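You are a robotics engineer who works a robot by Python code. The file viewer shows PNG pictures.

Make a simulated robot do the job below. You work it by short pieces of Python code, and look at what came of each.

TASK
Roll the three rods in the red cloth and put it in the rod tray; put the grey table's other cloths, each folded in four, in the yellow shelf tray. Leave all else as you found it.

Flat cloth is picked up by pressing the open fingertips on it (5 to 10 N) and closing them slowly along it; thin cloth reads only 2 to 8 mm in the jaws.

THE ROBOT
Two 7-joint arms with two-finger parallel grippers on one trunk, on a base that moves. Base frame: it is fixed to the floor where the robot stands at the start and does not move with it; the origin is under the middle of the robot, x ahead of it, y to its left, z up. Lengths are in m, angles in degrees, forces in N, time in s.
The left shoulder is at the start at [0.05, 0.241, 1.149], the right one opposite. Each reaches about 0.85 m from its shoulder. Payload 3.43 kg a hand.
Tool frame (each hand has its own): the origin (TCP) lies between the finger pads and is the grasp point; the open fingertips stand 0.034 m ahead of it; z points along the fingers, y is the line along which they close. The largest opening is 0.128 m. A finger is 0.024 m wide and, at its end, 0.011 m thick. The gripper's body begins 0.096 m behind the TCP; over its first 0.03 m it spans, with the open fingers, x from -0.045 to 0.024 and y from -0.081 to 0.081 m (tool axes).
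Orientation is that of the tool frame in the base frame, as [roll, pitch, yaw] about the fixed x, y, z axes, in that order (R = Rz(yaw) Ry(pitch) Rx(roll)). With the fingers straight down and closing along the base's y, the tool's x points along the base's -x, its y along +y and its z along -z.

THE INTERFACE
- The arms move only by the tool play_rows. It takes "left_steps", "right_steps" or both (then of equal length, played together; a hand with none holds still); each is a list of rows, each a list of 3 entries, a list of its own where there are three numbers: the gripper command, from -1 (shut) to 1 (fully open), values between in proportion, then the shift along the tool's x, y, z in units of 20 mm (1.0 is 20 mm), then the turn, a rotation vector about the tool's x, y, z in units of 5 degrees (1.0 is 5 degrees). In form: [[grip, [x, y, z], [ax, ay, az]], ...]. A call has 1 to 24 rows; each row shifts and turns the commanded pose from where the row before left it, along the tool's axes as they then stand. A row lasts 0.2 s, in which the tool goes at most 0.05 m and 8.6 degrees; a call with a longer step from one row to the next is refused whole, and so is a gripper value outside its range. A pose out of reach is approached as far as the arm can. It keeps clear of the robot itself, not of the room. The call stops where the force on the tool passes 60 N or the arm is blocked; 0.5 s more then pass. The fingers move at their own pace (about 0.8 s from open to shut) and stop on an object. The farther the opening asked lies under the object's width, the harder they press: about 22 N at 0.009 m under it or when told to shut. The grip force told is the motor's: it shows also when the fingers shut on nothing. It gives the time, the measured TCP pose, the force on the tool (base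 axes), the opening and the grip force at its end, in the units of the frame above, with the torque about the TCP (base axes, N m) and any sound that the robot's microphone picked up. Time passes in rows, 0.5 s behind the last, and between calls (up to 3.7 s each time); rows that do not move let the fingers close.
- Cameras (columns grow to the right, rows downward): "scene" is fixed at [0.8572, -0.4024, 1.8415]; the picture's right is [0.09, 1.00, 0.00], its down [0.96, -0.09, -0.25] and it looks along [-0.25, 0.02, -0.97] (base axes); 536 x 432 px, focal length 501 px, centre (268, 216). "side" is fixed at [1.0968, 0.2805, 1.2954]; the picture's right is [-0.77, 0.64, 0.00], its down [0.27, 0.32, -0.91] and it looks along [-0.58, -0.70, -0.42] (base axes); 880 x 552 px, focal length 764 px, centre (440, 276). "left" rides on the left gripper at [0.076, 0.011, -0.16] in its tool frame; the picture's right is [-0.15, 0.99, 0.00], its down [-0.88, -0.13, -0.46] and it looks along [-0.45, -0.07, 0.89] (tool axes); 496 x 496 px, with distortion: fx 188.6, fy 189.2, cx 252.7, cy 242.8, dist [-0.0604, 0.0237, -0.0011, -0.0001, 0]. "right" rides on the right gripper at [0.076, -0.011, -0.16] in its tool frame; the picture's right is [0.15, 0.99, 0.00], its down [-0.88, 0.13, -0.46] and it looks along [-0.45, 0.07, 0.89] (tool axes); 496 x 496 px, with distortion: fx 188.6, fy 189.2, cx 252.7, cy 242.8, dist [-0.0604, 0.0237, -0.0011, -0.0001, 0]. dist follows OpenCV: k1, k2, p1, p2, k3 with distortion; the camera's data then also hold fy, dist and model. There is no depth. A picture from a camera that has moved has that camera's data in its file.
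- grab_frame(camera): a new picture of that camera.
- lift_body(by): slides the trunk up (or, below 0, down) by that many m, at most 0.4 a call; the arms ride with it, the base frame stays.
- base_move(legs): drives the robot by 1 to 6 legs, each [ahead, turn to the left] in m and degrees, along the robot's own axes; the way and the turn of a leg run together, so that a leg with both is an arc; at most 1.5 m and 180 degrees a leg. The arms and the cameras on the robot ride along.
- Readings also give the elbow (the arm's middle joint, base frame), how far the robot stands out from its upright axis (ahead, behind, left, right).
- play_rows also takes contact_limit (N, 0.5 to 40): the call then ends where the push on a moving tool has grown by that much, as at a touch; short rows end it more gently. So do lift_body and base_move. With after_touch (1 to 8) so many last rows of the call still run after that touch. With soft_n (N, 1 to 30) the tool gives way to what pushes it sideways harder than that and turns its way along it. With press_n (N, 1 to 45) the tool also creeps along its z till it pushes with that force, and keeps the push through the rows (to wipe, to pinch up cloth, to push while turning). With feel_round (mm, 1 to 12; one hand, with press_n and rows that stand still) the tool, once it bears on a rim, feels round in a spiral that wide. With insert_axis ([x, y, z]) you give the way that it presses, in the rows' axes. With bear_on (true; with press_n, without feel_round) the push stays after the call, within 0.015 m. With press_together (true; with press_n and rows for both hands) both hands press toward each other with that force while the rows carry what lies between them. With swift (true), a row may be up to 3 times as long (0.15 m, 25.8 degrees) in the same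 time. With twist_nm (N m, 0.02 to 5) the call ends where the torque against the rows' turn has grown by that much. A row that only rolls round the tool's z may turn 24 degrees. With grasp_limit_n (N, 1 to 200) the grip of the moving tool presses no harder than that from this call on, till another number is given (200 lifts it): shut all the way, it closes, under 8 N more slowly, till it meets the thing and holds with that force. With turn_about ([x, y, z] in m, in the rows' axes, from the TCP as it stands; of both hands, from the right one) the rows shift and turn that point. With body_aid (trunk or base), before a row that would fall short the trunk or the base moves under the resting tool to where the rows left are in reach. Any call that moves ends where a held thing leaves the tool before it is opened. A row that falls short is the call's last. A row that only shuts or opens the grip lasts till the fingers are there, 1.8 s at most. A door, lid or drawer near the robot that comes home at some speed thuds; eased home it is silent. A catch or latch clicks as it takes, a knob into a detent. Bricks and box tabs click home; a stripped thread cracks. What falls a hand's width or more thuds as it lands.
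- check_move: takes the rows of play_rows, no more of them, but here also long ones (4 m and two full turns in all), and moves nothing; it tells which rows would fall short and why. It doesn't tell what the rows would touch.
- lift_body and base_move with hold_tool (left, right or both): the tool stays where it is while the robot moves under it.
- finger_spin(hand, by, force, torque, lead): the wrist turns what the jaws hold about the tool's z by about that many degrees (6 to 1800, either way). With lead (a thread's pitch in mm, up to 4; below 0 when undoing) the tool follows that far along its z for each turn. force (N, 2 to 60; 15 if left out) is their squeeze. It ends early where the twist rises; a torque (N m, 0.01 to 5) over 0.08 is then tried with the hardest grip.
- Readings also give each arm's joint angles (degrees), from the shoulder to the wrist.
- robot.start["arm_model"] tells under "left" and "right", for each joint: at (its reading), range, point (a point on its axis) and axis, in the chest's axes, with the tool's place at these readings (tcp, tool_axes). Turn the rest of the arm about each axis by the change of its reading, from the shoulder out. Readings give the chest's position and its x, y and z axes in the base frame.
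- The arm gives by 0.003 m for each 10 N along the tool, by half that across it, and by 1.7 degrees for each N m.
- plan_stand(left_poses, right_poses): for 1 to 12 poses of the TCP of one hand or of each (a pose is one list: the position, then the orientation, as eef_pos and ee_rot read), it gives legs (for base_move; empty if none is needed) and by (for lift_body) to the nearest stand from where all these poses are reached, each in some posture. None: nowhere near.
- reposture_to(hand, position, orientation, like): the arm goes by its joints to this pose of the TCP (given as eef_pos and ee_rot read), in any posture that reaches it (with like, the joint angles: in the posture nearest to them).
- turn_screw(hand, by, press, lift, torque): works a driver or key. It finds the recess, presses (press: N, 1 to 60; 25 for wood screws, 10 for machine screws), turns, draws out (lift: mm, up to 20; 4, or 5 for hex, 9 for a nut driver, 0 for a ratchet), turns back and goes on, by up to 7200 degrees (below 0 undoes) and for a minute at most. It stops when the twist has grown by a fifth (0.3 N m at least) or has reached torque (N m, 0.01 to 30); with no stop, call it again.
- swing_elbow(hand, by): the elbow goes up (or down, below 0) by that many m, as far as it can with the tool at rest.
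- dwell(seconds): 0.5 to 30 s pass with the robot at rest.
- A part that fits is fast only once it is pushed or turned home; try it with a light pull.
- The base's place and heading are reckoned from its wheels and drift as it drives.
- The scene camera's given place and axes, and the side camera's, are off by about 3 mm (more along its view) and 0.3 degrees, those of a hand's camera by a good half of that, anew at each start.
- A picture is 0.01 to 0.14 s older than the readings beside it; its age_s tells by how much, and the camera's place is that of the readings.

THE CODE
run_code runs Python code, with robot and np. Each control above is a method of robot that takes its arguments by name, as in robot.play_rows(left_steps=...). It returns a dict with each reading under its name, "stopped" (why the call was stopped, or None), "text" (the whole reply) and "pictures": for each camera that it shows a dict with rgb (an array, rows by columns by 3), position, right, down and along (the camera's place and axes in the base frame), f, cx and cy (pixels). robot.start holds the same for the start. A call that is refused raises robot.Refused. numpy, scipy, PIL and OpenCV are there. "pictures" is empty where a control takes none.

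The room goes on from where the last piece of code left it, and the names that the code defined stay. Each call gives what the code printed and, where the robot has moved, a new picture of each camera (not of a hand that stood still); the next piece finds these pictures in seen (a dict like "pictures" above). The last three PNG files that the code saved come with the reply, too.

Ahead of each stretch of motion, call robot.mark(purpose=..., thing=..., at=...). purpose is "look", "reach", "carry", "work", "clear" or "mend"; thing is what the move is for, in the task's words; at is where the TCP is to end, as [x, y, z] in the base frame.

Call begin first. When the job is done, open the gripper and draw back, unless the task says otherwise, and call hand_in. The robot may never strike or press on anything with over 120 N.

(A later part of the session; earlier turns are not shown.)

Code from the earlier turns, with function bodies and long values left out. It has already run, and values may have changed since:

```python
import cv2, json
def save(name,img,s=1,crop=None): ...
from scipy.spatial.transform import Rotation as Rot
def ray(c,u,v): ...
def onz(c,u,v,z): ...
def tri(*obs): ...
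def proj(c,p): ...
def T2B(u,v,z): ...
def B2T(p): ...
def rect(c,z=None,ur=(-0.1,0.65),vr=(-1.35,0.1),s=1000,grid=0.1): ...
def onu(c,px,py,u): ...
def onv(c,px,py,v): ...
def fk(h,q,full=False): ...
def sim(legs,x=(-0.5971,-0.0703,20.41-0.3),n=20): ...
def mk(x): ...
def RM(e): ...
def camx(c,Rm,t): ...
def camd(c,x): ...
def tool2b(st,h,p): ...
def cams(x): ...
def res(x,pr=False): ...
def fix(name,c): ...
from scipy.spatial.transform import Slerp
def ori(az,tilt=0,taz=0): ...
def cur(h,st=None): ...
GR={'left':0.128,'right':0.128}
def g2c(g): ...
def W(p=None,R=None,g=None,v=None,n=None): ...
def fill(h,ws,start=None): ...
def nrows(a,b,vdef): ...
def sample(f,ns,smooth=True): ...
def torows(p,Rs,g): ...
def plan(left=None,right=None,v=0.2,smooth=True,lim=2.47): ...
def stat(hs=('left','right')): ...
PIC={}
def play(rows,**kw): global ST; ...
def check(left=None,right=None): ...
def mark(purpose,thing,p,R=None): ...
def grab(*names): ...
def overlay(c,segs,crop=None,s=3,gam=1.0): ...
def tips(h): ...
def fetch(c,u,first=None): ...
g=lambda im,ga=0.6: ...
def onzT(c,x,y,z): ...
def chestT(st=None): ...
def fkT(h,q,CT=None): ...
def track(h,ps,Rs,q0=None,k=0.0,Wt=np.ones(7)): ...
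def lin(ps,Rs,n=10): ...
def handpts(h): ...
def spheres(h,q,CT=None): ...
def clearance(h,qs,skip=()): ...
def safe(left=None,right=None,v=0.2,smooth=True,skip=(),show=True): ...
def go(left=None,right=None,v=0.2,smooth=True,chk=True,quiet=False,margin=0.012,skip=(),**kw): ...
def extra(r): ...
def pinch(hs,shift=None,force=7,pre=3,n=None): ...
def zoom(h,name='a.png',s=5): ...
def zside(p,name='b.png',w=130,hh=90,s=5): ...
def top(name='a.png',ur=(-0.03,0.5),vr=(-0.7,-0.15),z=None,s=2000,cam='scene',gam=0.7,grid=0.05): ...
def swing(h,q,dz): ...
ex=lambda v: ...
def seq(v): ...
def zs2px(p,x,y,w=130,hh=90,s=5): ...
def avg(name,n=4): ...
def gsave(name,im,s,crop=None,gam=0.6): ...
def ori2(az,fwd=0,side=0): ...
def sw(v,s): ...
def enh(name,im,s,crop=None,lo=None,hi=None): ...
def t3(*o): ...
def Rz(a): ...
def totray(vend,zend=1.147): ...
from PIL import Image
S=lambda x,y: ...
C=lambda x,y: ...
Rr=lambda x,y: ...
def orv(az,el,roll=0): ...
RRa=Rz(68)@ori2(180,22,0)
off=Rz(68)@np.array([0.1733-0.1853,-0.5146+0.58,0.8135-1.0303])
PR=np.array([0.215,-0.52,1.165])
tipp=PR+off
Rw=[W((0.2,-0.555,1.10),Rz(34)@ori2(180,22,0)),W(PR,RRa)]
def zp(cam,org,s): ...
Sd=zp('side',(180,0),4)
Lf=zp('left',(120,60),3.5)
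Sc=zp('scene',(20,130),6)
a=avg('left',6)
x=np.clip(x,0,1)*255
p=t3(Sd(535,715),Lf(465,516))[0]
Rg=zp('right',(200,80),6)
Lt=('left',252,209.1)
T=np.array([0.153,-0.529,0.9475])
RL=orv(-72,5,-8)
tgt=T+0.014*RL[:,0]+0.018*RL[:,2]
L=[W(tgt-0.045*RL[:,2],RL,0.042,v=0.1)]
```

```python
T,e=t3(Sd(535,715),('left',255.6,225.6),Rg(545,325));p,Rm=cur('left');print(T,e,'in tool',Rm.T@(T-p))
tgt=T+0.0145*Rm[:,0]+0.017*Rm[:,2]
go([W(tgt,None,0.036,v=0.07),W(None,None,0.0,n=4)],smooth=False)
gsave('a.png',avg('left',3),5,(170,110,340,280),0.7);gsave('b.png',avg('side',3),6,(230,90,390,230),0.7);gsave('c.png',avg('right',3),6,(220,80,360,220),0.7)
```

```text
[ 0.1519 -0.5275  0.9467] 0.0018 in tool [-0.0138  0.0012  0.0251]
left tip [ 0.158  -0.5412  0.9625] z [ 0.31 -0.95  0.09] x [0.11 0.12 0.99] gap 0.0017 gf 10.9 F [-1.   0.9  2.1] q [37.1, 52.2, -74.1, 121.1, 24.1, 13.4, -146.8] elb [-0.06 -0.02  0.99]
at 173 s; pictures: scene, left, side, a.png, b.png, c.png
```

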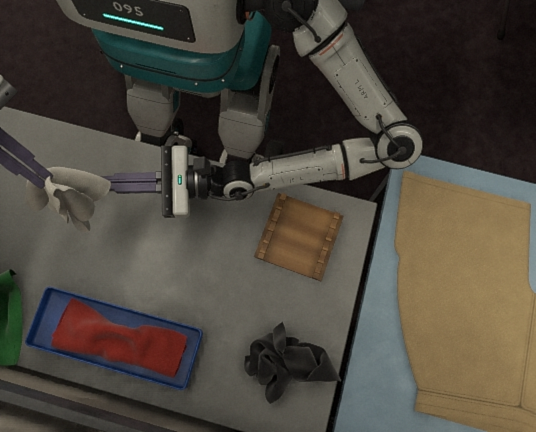

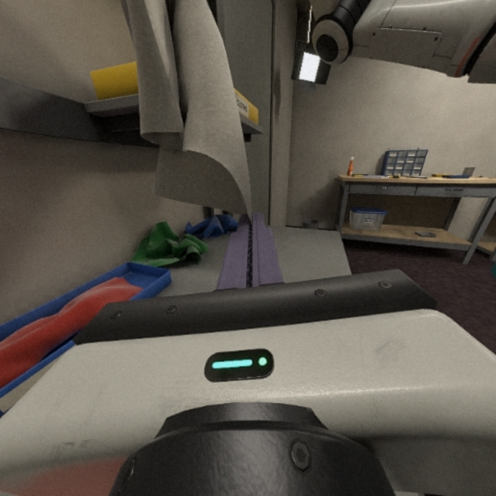

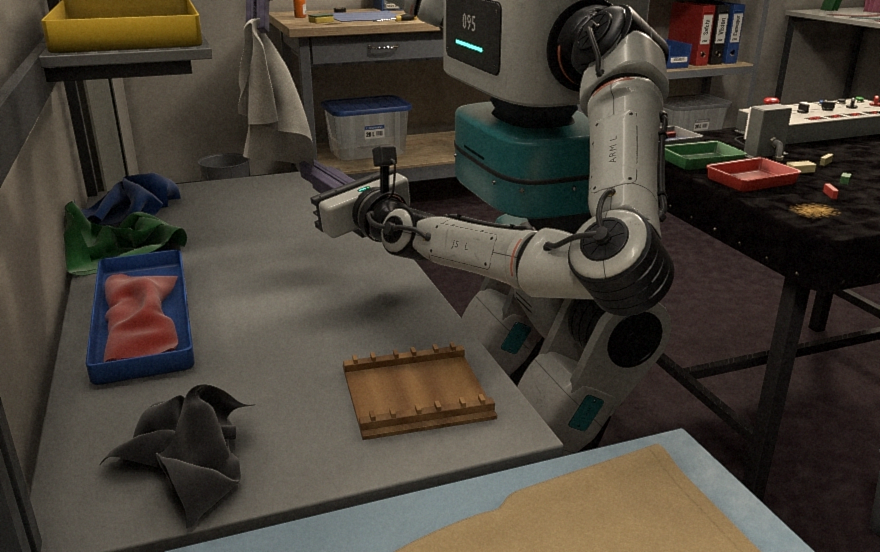

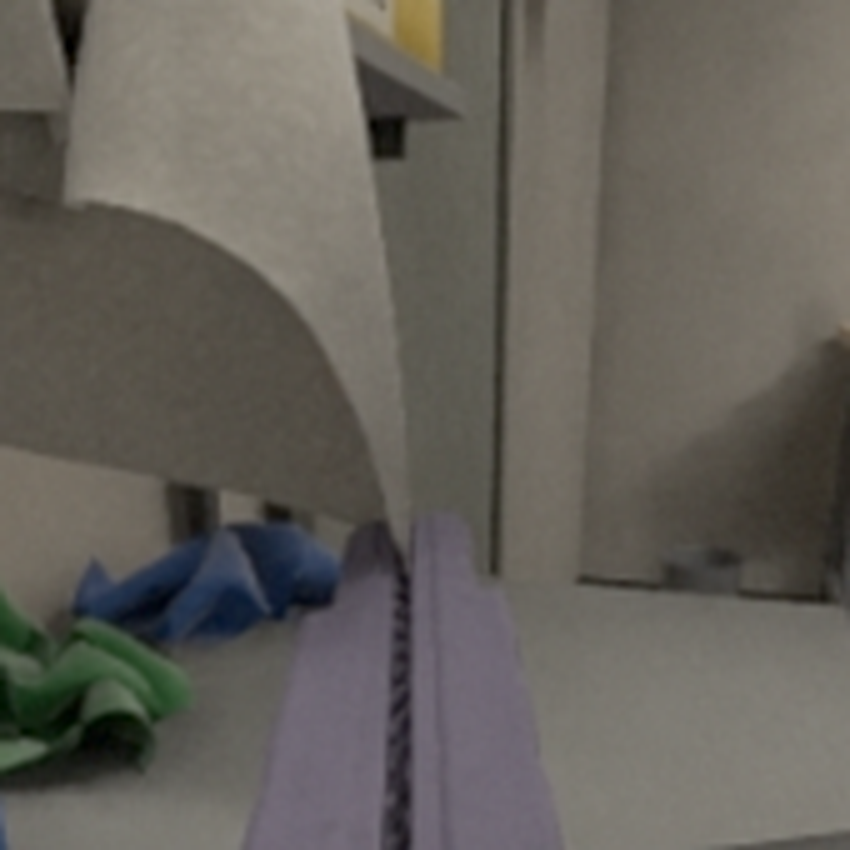

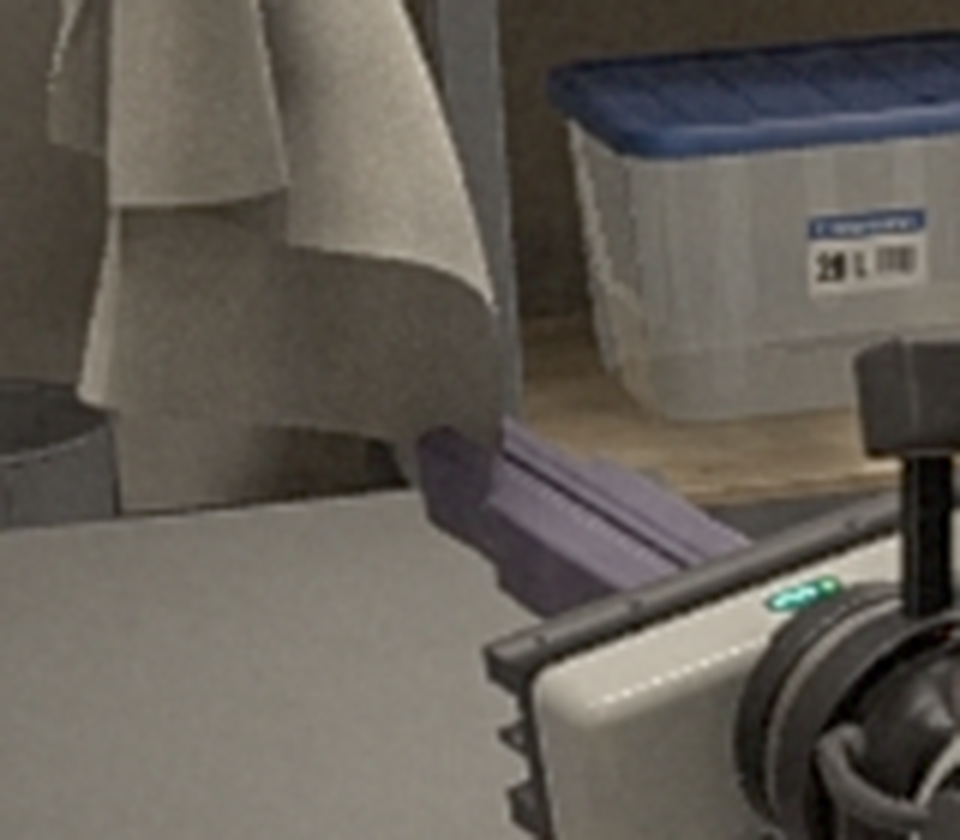

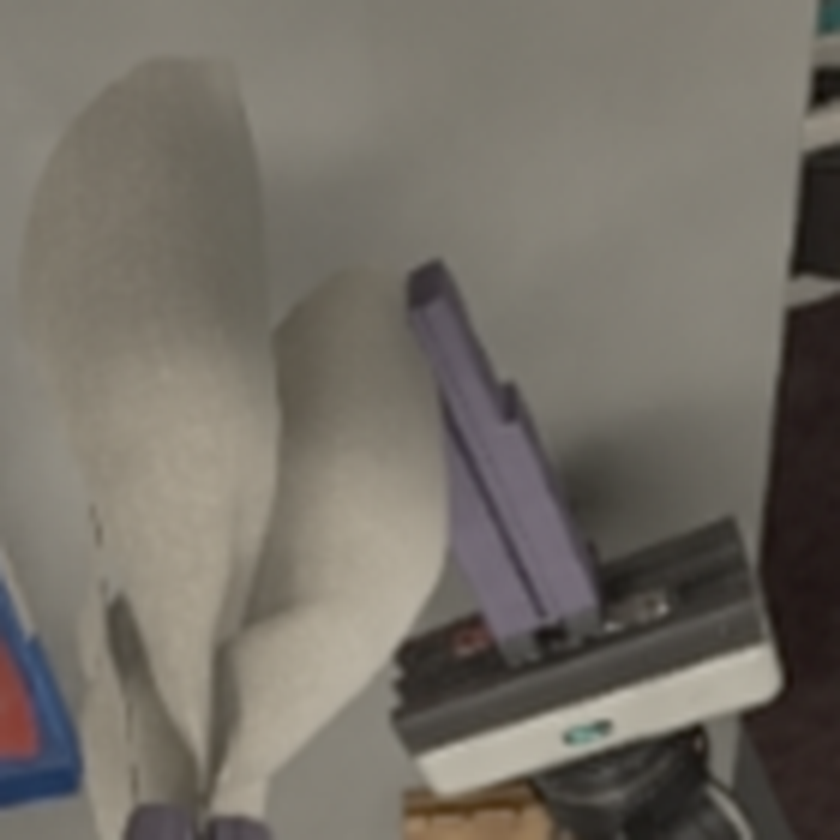

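```python
L=[W((0.16,-0.525,1.0),orv(-88,-15,-4)),W((0.16,-0.50,1.07),orv(-90,-48)),W((0.16,-0.485,1.135),orv(-90,-70)),W((0.16,-0.485,1.205),orv(-90,-85))]
Rw=[W((0.185,-0.56,1.135),orv(72,-58,180)),W((0.16,-0.61,1.075),orv(76,-42,180)),W((0.145,-0.635,1.02),orv(78,-25,180),0.0),W((0.135,-0.67,0.965),orv(80,-5,180),0.05)]
print(np.degrees(Rot.from_matrix(cur('right')[1].T@orv(68,-68,180)).magnitude()))
safe(L,Rw);check(L,Rw)
rows,SM=plan(L,Rw);print(np.linalg.norm(SM['left'][0]-SM['right'][0],axis=1).round(3),SM['right'][2].round(3))
print(track('left',*SM['left'][:2],k=0.006).round(0));print(track('right',*SM['right'][:2],k=0.006).round(0))
```

```text
0.3011827021759591
left 15 rows; end q [ 161.   -1. -137.   73.   -8.   90.  -50.] elbow [-0.07 -0.27  1.44] {}
right 15 rows; end q [  43.   88.  -74.  112.  164.  -55. -121.] elbow [-0.15 -1.05  1.13] {'yfront': (0.059, 7, 'hand')}
every row is in reach
[0.211 0.194 0.177 0.159 0.142 0.126 0.112 0.103 0.102 0.11  0.128 0.157 0.19  0.225 0.263 0.304] [0.    0.    0.    0.    0.    0.    0.    0.    0.    0.    0.    0.    0.    0.017 0.033 0.05 ]
[[  37.   52.  -74.  121.   24.   13. -146.]
 [  53.   55.  -85.  122.   21.   13. -137.]
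 [  71.   56.  -98.  122.   17.   15. -126.]
 [  87.   55. -110.  121.   12.   18. -115.]
 [ 101.   52. -119.  119.    8.   23. -105.]
 [ 114.   49. -127.  120.    4.   23.  -96.]
 [ 126.   45. -133.  120.    2.   25.  -87.]
 [ 136.   39. -137.  118.    0.   29.  -80.]
 [ 143.   34. -139.  116.   -1.   34.  -73.]
 [ 149.   29. -141.  113.   -2.   40.  -68.]
 [ 155.   23. -141.  108.   -3.   47.  -63.]
 [ 159.   17. -141.  102.   -4.   56.  -58.]
 [ 161.   12. -140.   95.   -5.   65.  -55.]
 [ 162.    8. -139.   89.   -6.   73.  -52.]
 [ 162.    4. -138.   81.   -7.   81.  -51.]
 [ 161.   -1. -137.   73.   -8.   90.  -50.]]
[[ 113.   27.  -71.   90.  111.  -96.    5.]
 [ 111.   32.  -70.   96.  112.  -93.    5.]
 [ 109.   36.  -68.  101.  112.  -91.    4.]
 [ 107.   40.  -66.  105.  112.  -89.    3.]
 [ 104.   45.  -65.  109.  112.  -87.    1.]
 [ 100.   50.  -63.  113.  113.  -83.   -1.]
 [  96.   55.  -61.  117.  113.  -79.   -4.]
 [  92.   60.  -60.  120.  114.  -75.   -8.]
 [  87.   66.  -58.  123.  116.  -71.  -14.]
 [  81.   71.  -57.  125.  118.  -66.  -20.]
 [  73.   79.  -57.  128.  123.  -57.  -31.]
 [  65.   85.  -58.  129.  131.  -49.  -46.]
 [  58.   89.  -61.  128.  143.  -44.  -65.]
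 [  52.   91.  -66.  125.  158.  -43.  -87.]
 [  48.   91.  -72.  120.  164.  -47. -107.]
 [  43.   88.  -74.  112.  164.  -55. -121.]]
at 173 s; pictures: scene, side
```

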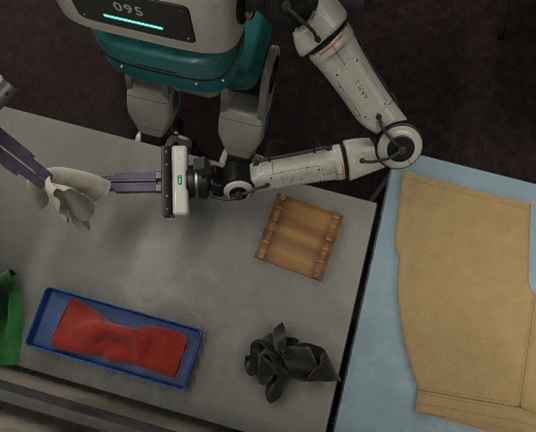

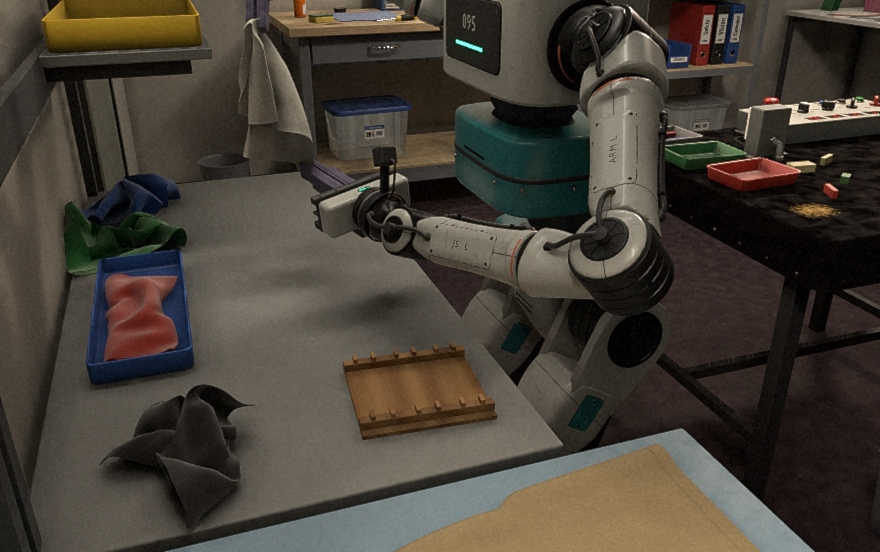

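```python
L=[W((0.16,-0.525,1.0),orv(-88,-15,-4)),W((0.16,-0.50,1.07),orv(-90,-46)),W((0.16,-0.49,1.135),orv(-90,-64)),W((0.16,-0.485,1.205),orv(-90,-78))]
Rw=[W((0.185,-0.565,1.135),orv(72,-58,180)),W((0.16,-0.615,1.075),orv(76,-42,180),0.0),W((0.145,-0.645,1.02),orv(78,-27,180),0.045),W((0.135,-0.69,0.965),orv(80,-15,180),0.05)]
mark('mend','white cloth',L[-1]['p'],L[-1]['R'])
go(L,Rw)
gsave('a.png',avg('right',3),3,(100,40,400,340),0.7);gsave('b.png',avg('scene',4),6,(0,110,200,280),0.7);gsave('c.png',avg('side',4),3.5,(200,0,460,320),0.7)
```

```text
left tip [ 0.159  -0.4852  1.2054] z [-0.   -0.21 -0.98] x [-0.   -0.98  0.21] gap 0.0017 gf 10.7 F [0.5 0.5 0.1] q [150.5, 13.5, -116.9, 77.8, -25.0, 88.2, -36.9] elb [-0.03 -0.2   1.41]
right tip [ 0.1367 -0.6908  0.9667] z [ 0.17  0.95 -0.26] x [-0.04 -0.25 -0.97] gap 0.0507 gf 0.1 F [-1.9  1.8  0.3] q [110.1, 93.6, -131.5, 115.4, 164.6, -52.9, -102.5] elb [-0.17 -1.05  1.14]
at 179 s; pictures: scene, right, left, side, a.png, b.png, c.png
```

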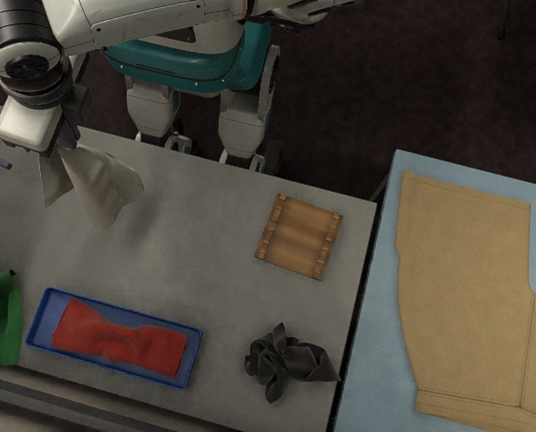

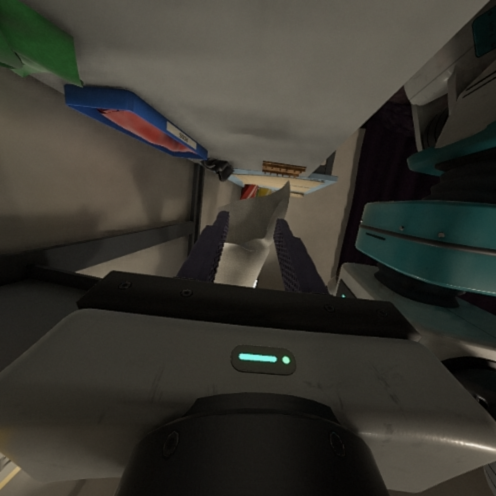

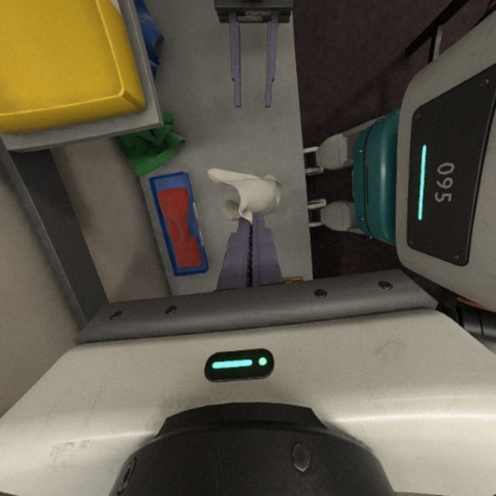

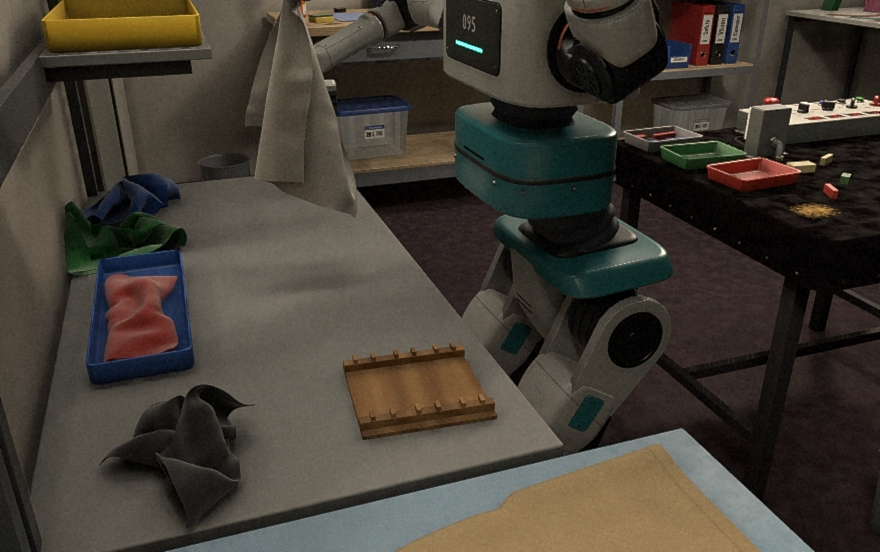

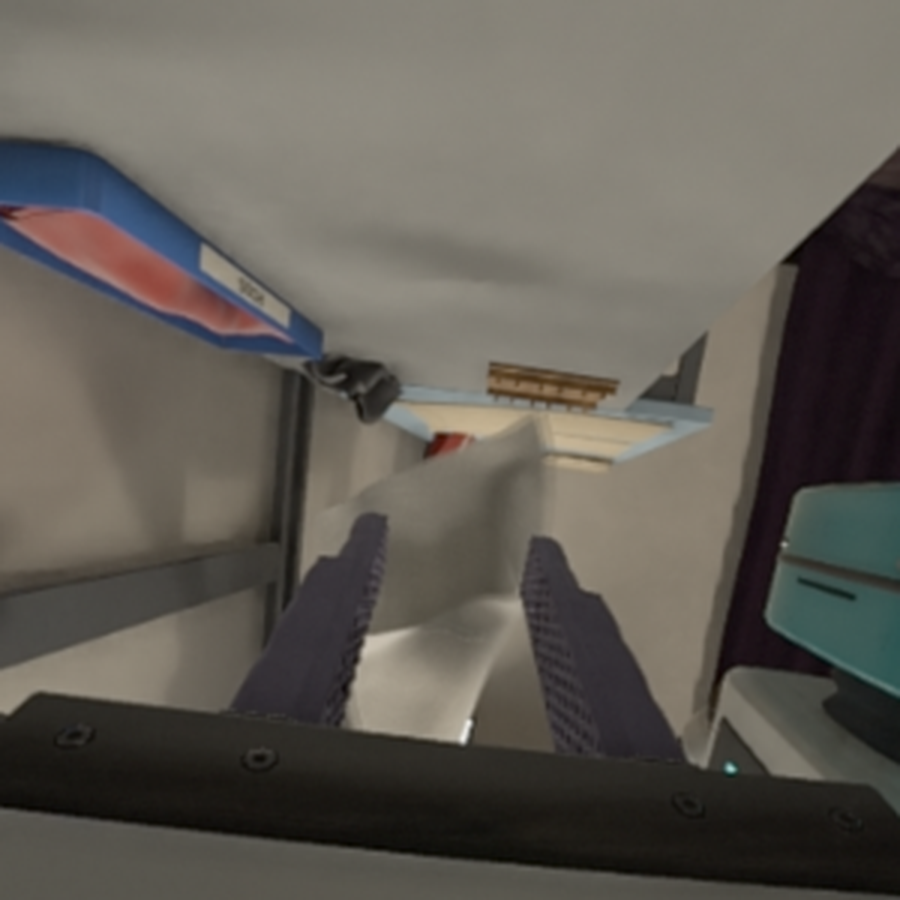

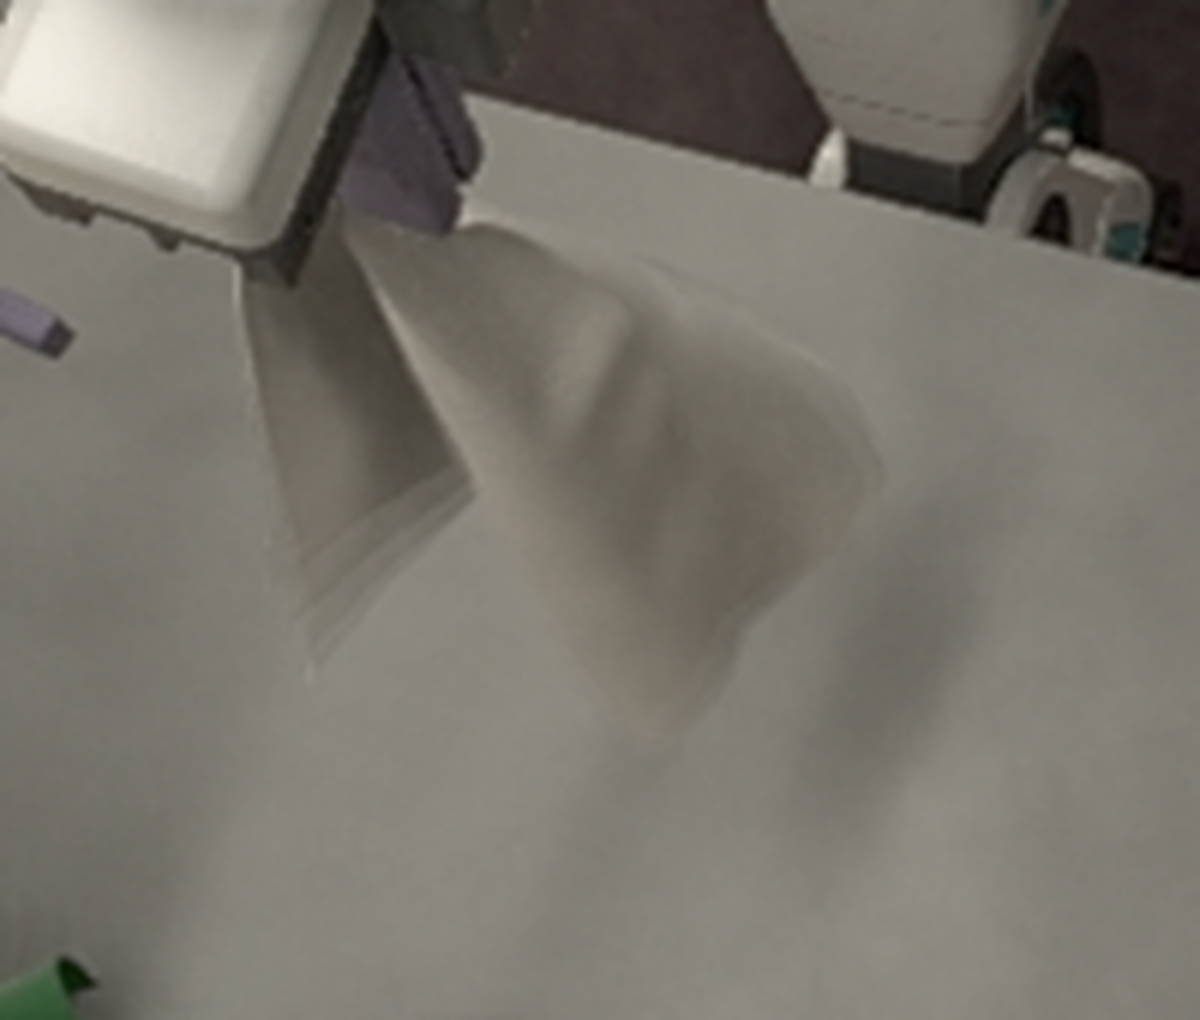

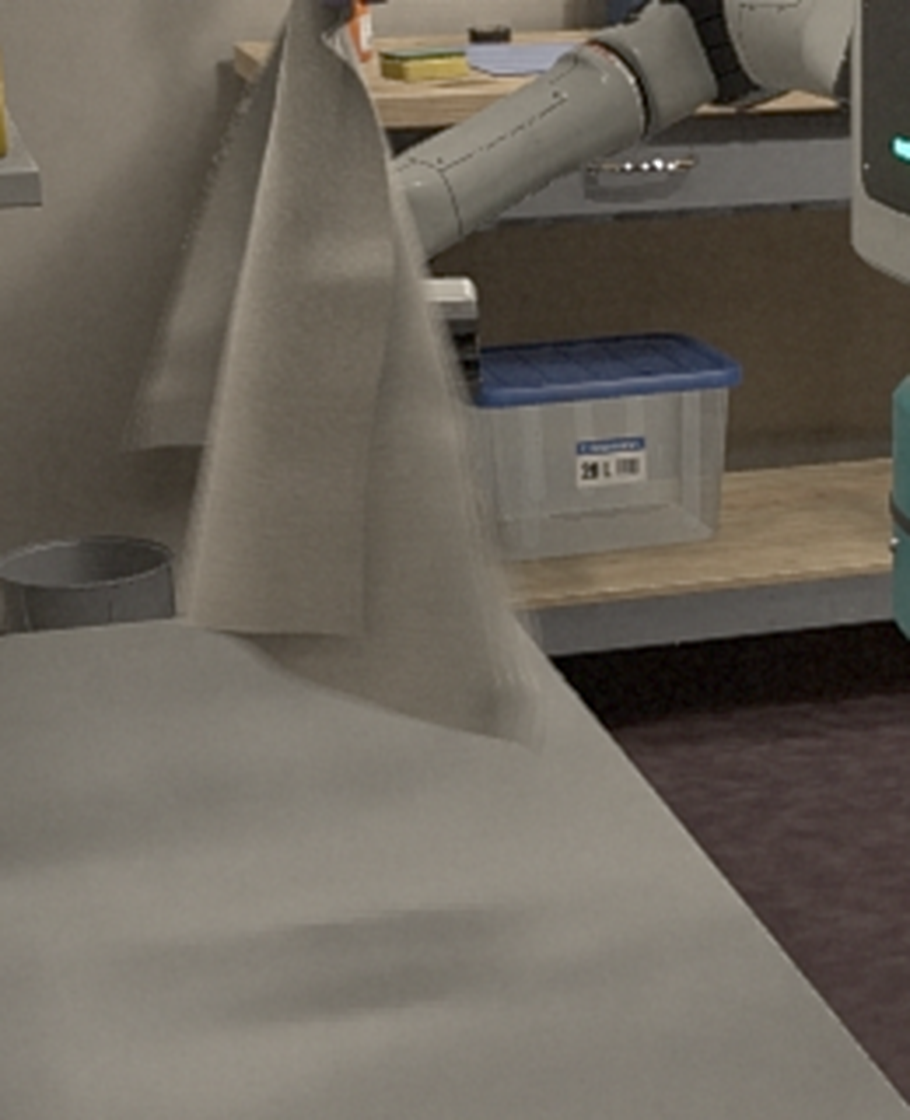

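```python
grab('scene','side','left','right')
gsave('a.png',avg('left',4),7,(180,130,320,260),0.7);gsave('b.png',avg('scene',4),6,(0,110,200,280),0.7);gsave('c.png',avg('side',4),3.5,(200,0,460,320),0.7)
```

```text
at 184 s; pictures: a.png, b.png, c.png
```

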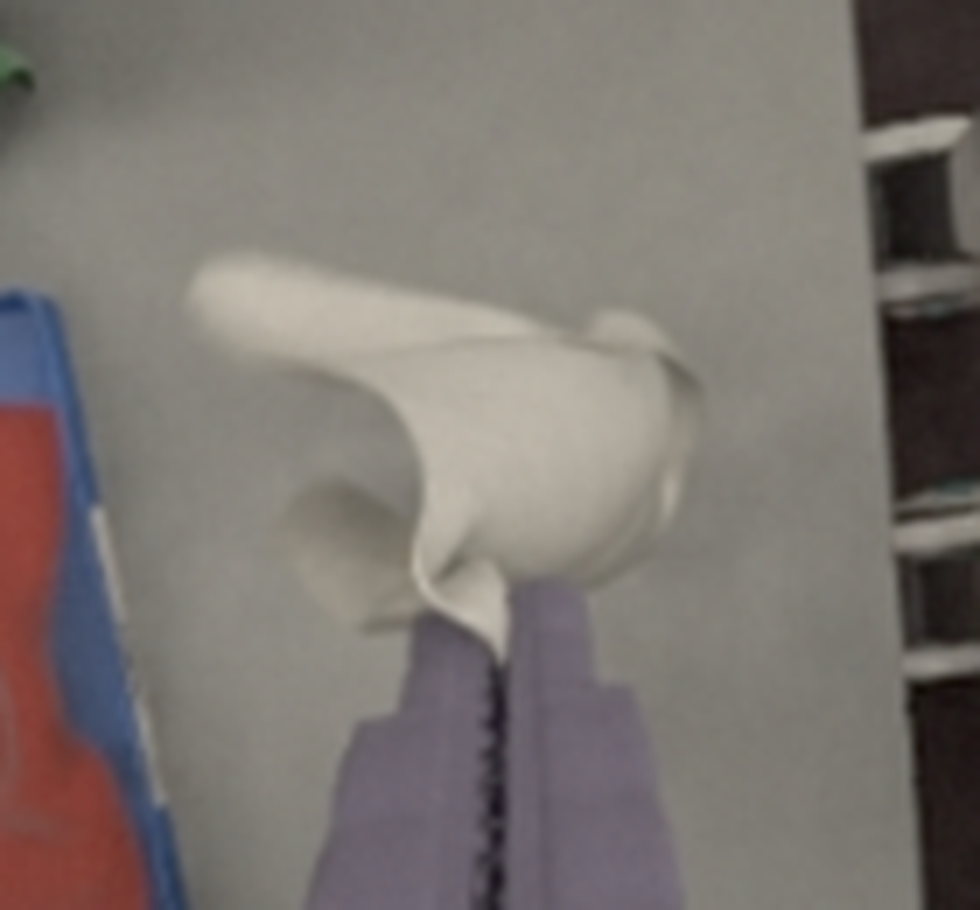

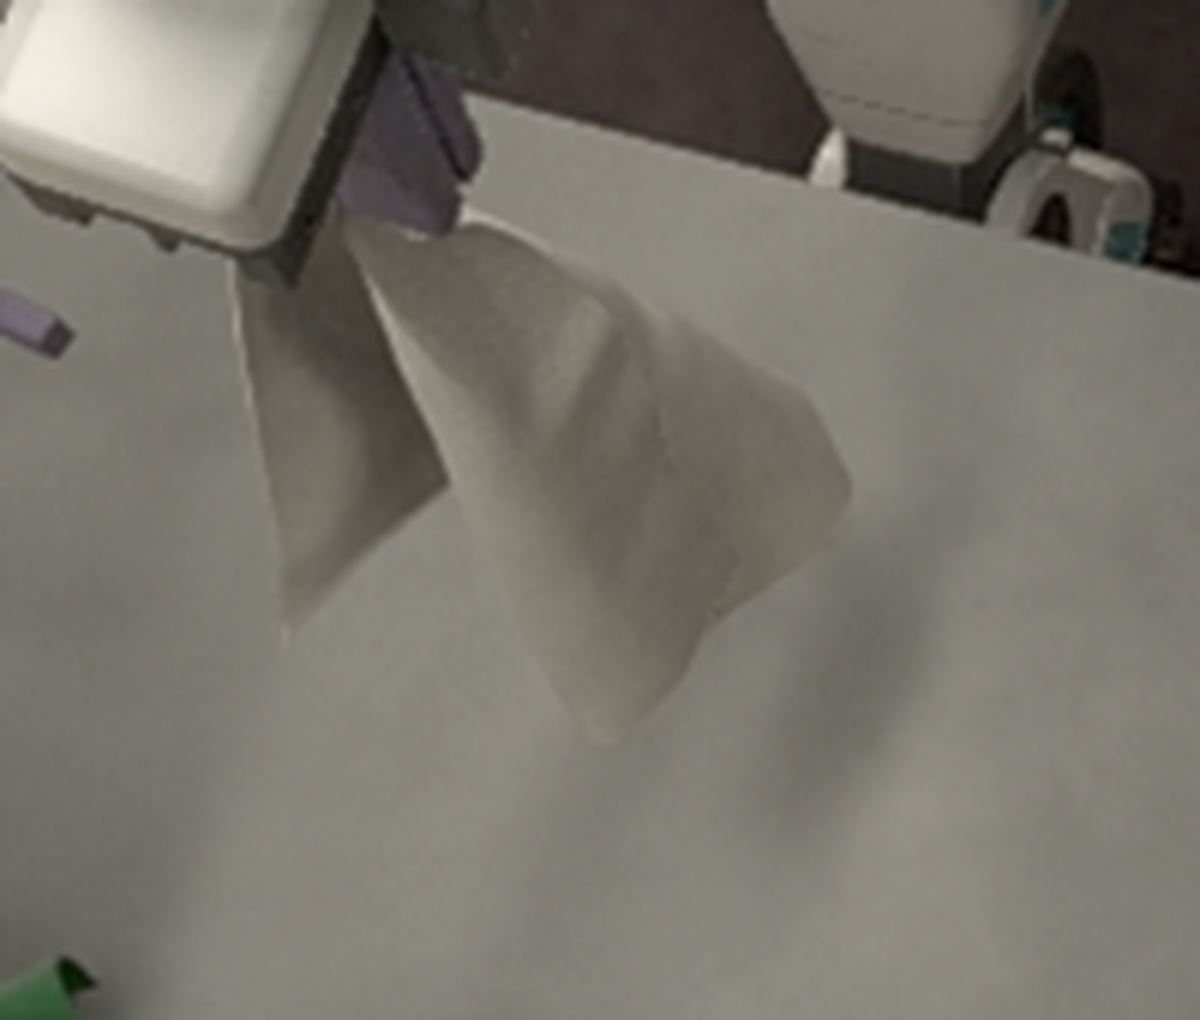

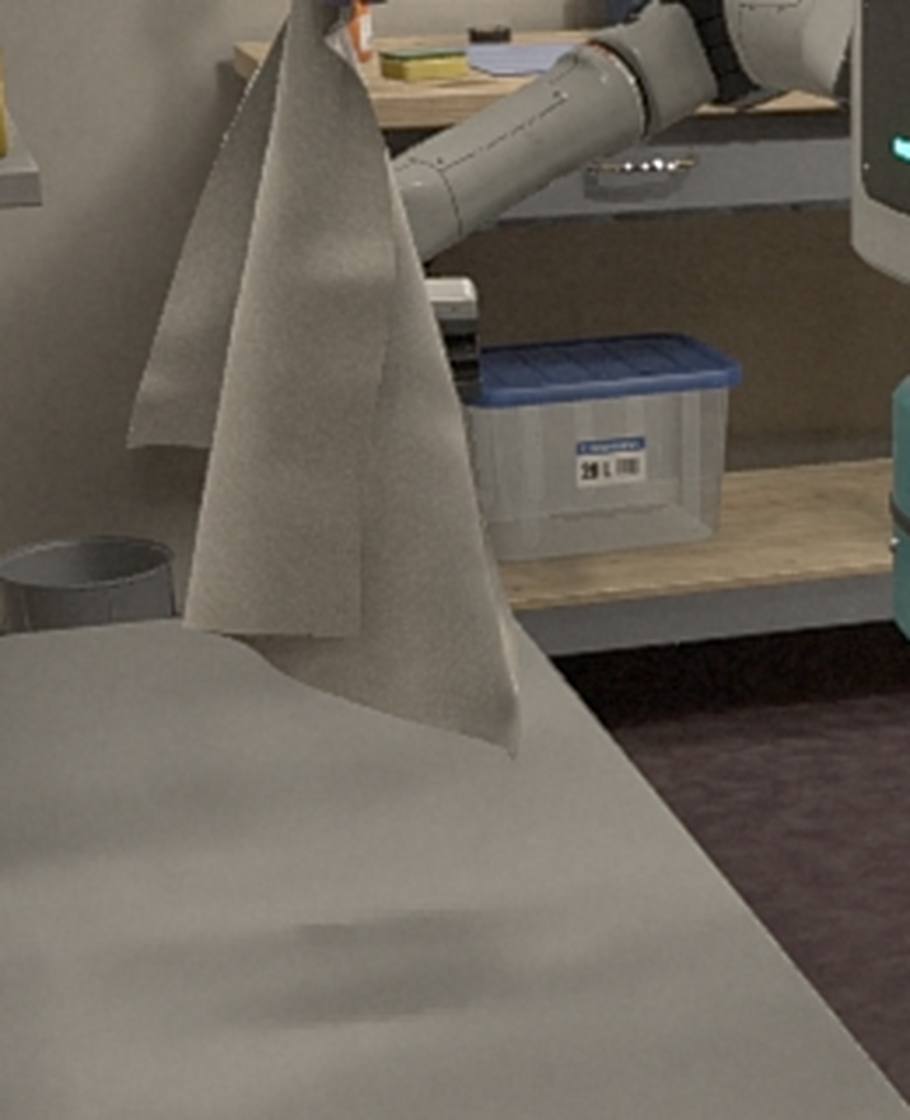

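```python
Sd=zp('side',(200,0),3.5);Sc=zp('scene',(0,110),6);Lf=zp('left',(180,130),7)
B=t3(Sd(127,445),Sc(283,645));print('B',B,t3(Sd(127,445),Sc(283,645),Lf(190,295)))
print('B bottom edge',t3(Sd(208,450),Sc(385,535)),t3(Sd(208,450),Sc(420,505)),t3(Sd(208,450),Sc(350,570)))
print('D',t3(Sd(359,637),Sc(715,615)),'C',t3(Sd(515,760),Sc(852,490)))
print('B edge up',t3(Sd(225,135),Sc(238,330)))
grab('left','scene','right');gsave('a.png',PIC['left']['rgb'],7,(180,130,320,260),0.7);gsave('b.png',PIC['right']['rgb'],5,(160,150,330,290),0.7)
```

```text
B (array([ 0.2509, -0.5636,  1.0241]), np.float64(0.003)) (array([ 0.2476, -0.5681,  1.0204]), np.float64(0.0063))
B bottom edge (array([ 0.2164, -0.5479,  1.0235]), np.float64(0.0063)) (array([ 0.2117, -0.5401,  1.0263]), np.float64(0.0119)) (array([ 0.222 , -0.5549,  1.0211]), np.float64(0.0))
D (array([ 0.1871, -0.4726,  0.9589]), np.float64(0.0091)) C (array([ 0.1263, -0.4645,  0.901 ]), np.float64(0.008))
B edge up (array([ 0.1984, -0.5402,  1.15  ]), np.float64(0.0062))
at 184 s; pictures: a.png, b.png
```

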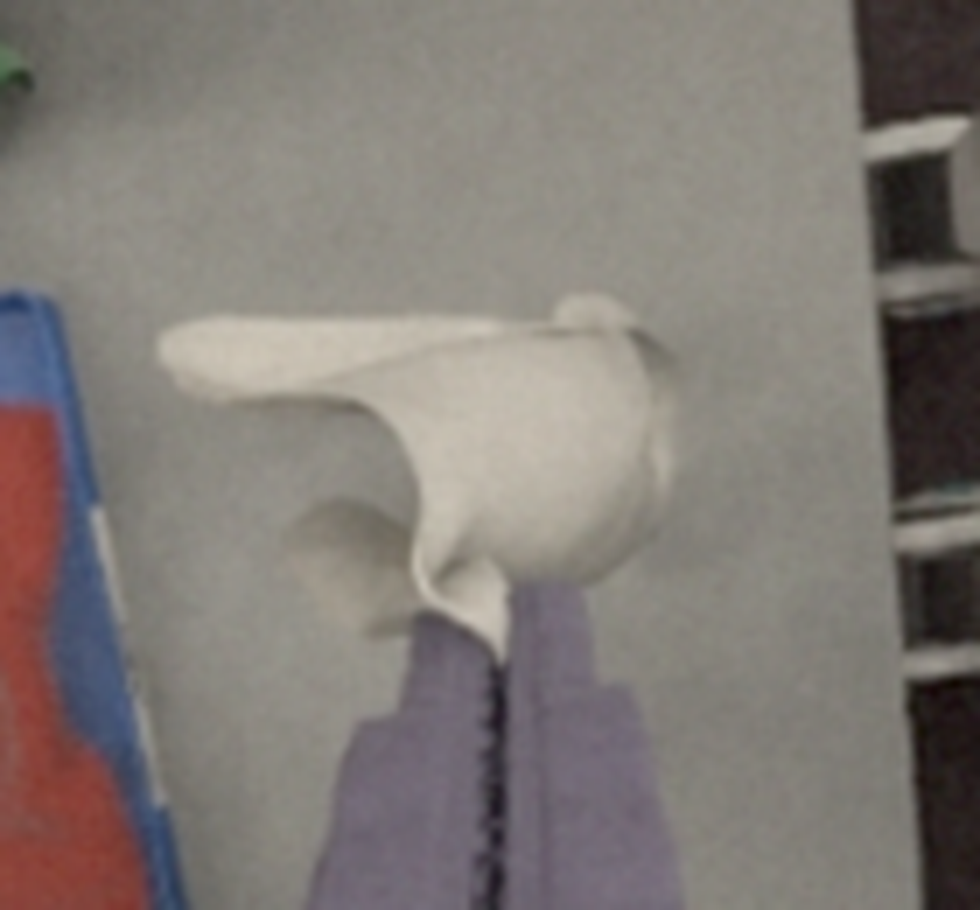

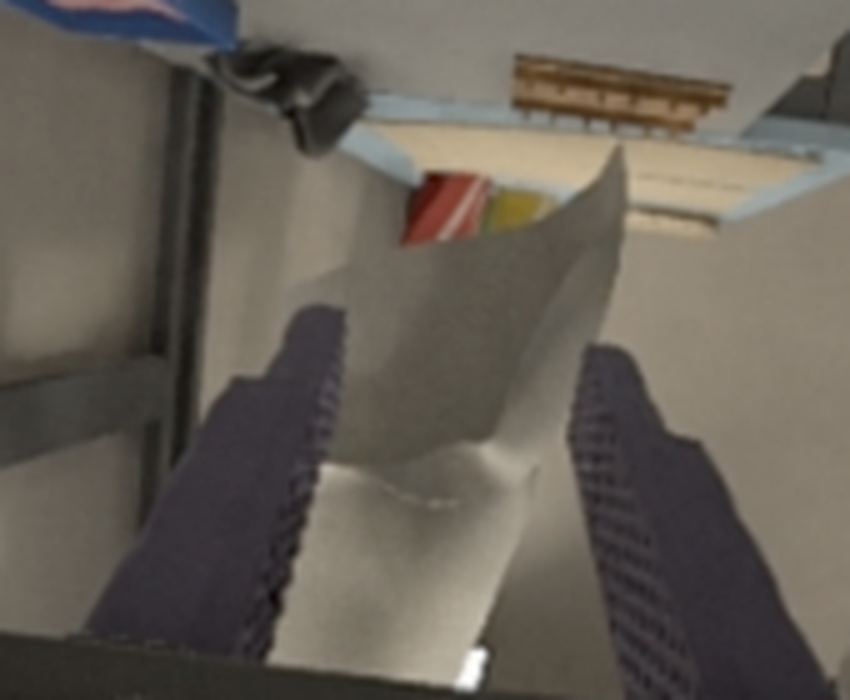

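```python
def ease(h,p,R,g=None,n=12):
    "one eased stretch as n one-row waypoints"
    p0,R0=cur(h);g0=GR[h];p=p0 if p is None else np.array(p,float);R=R0 if R is None else R;g=g0 if g is None else g
    s=np.arange(1,n+1)/n;s=s-np.sin(2*np.pi*s)/(2*np.pi)*0.8;sl=Slerp([0,1],Rot.from_matrix([R0,R]))
    return [W(p0+(p-p0)*a,sl(min(a,1)).as_matrix(),g0+(g-g0)*a,n=1) for a in s]
L=ease('left',(0.19,-0.475,1.2),orv(-160,-82),n=16);Rw=ease('right',(0.135,-0.675,1.03),orv(86,-12,180),0.05,n=16)
safe(L,Rw,smooth=False);mark('mend','white cloth',Rw[-1]['p'],Rw[-1]['R'])
go(L,Rw,smooth=False)
```

```text
left 16 rows; end q [ 133.    5.  -99.   56.  -43.  111. -104.] elbow [ 0.05 -0.25  1.36] {}
right 16 rows; end q [ 110.   91. -122.  115.  164.  -59.  -95.] elbow [-0.16 -1.05  1.14] {}
Traceback (most recent call last):
  File "code76", line 8, in <module>
    go(L,Rw,smooth=False)
    ~~^^^^^^^^^^^^^^^^^^^
  File "code23", line 13, in go
    if 'every row is in reach' not in c['text']: raise RuntimeError('rows %d..%d of %d: '%(a,b,n)+c['text'])
                                                 ^^^^^^^^^^^^^^^^^^^^^^^^^^^^^^^^^^^^^^^^^^^^^^^^^^^^^^^^^^^
RuntimeError: rows 0..16 of 16: right hand would fall short: row 14 (row 14: joint 3, 5 at its end (1 is at the shoulder); short by 0.003 m and 1.0 degrees; another posture of the arm reaches the last pose; with body_aid the robot looks for a place from which the rows are in reach)
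at 184 s; pictures: scene, side
```

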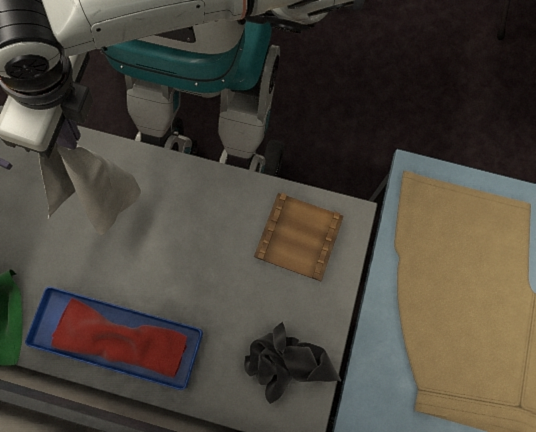

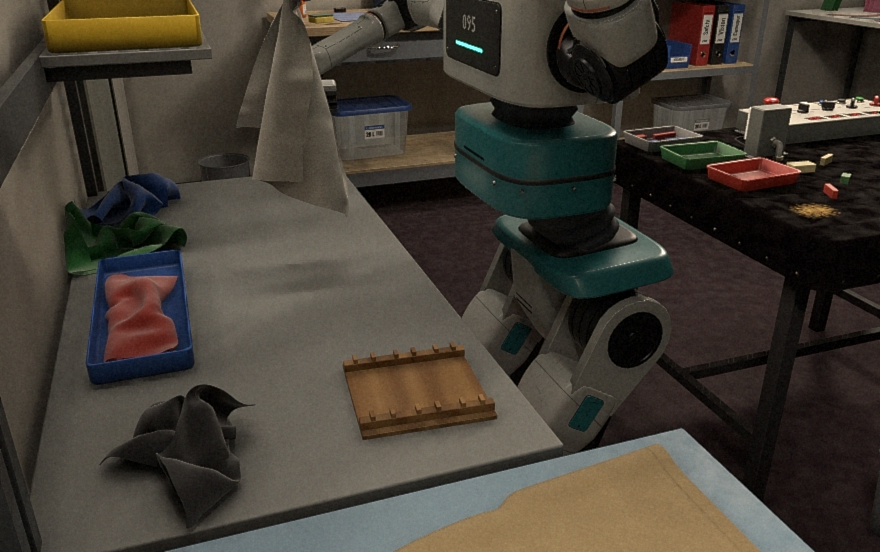

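```python
grab('scene','side','left','right')
gsave('a.png',PIC['right']['rgb'],5,(160,130,340,300),0.7);gsave('b.png',PIC['scene']['rgb'],6,(0,110,200,280),0.7);gsave('c.png',PIC['left']['rgb'],5,(150,110,350,280),0.7)
```

```text
at 184 s; pictures: a.png, b.png, c.png
```

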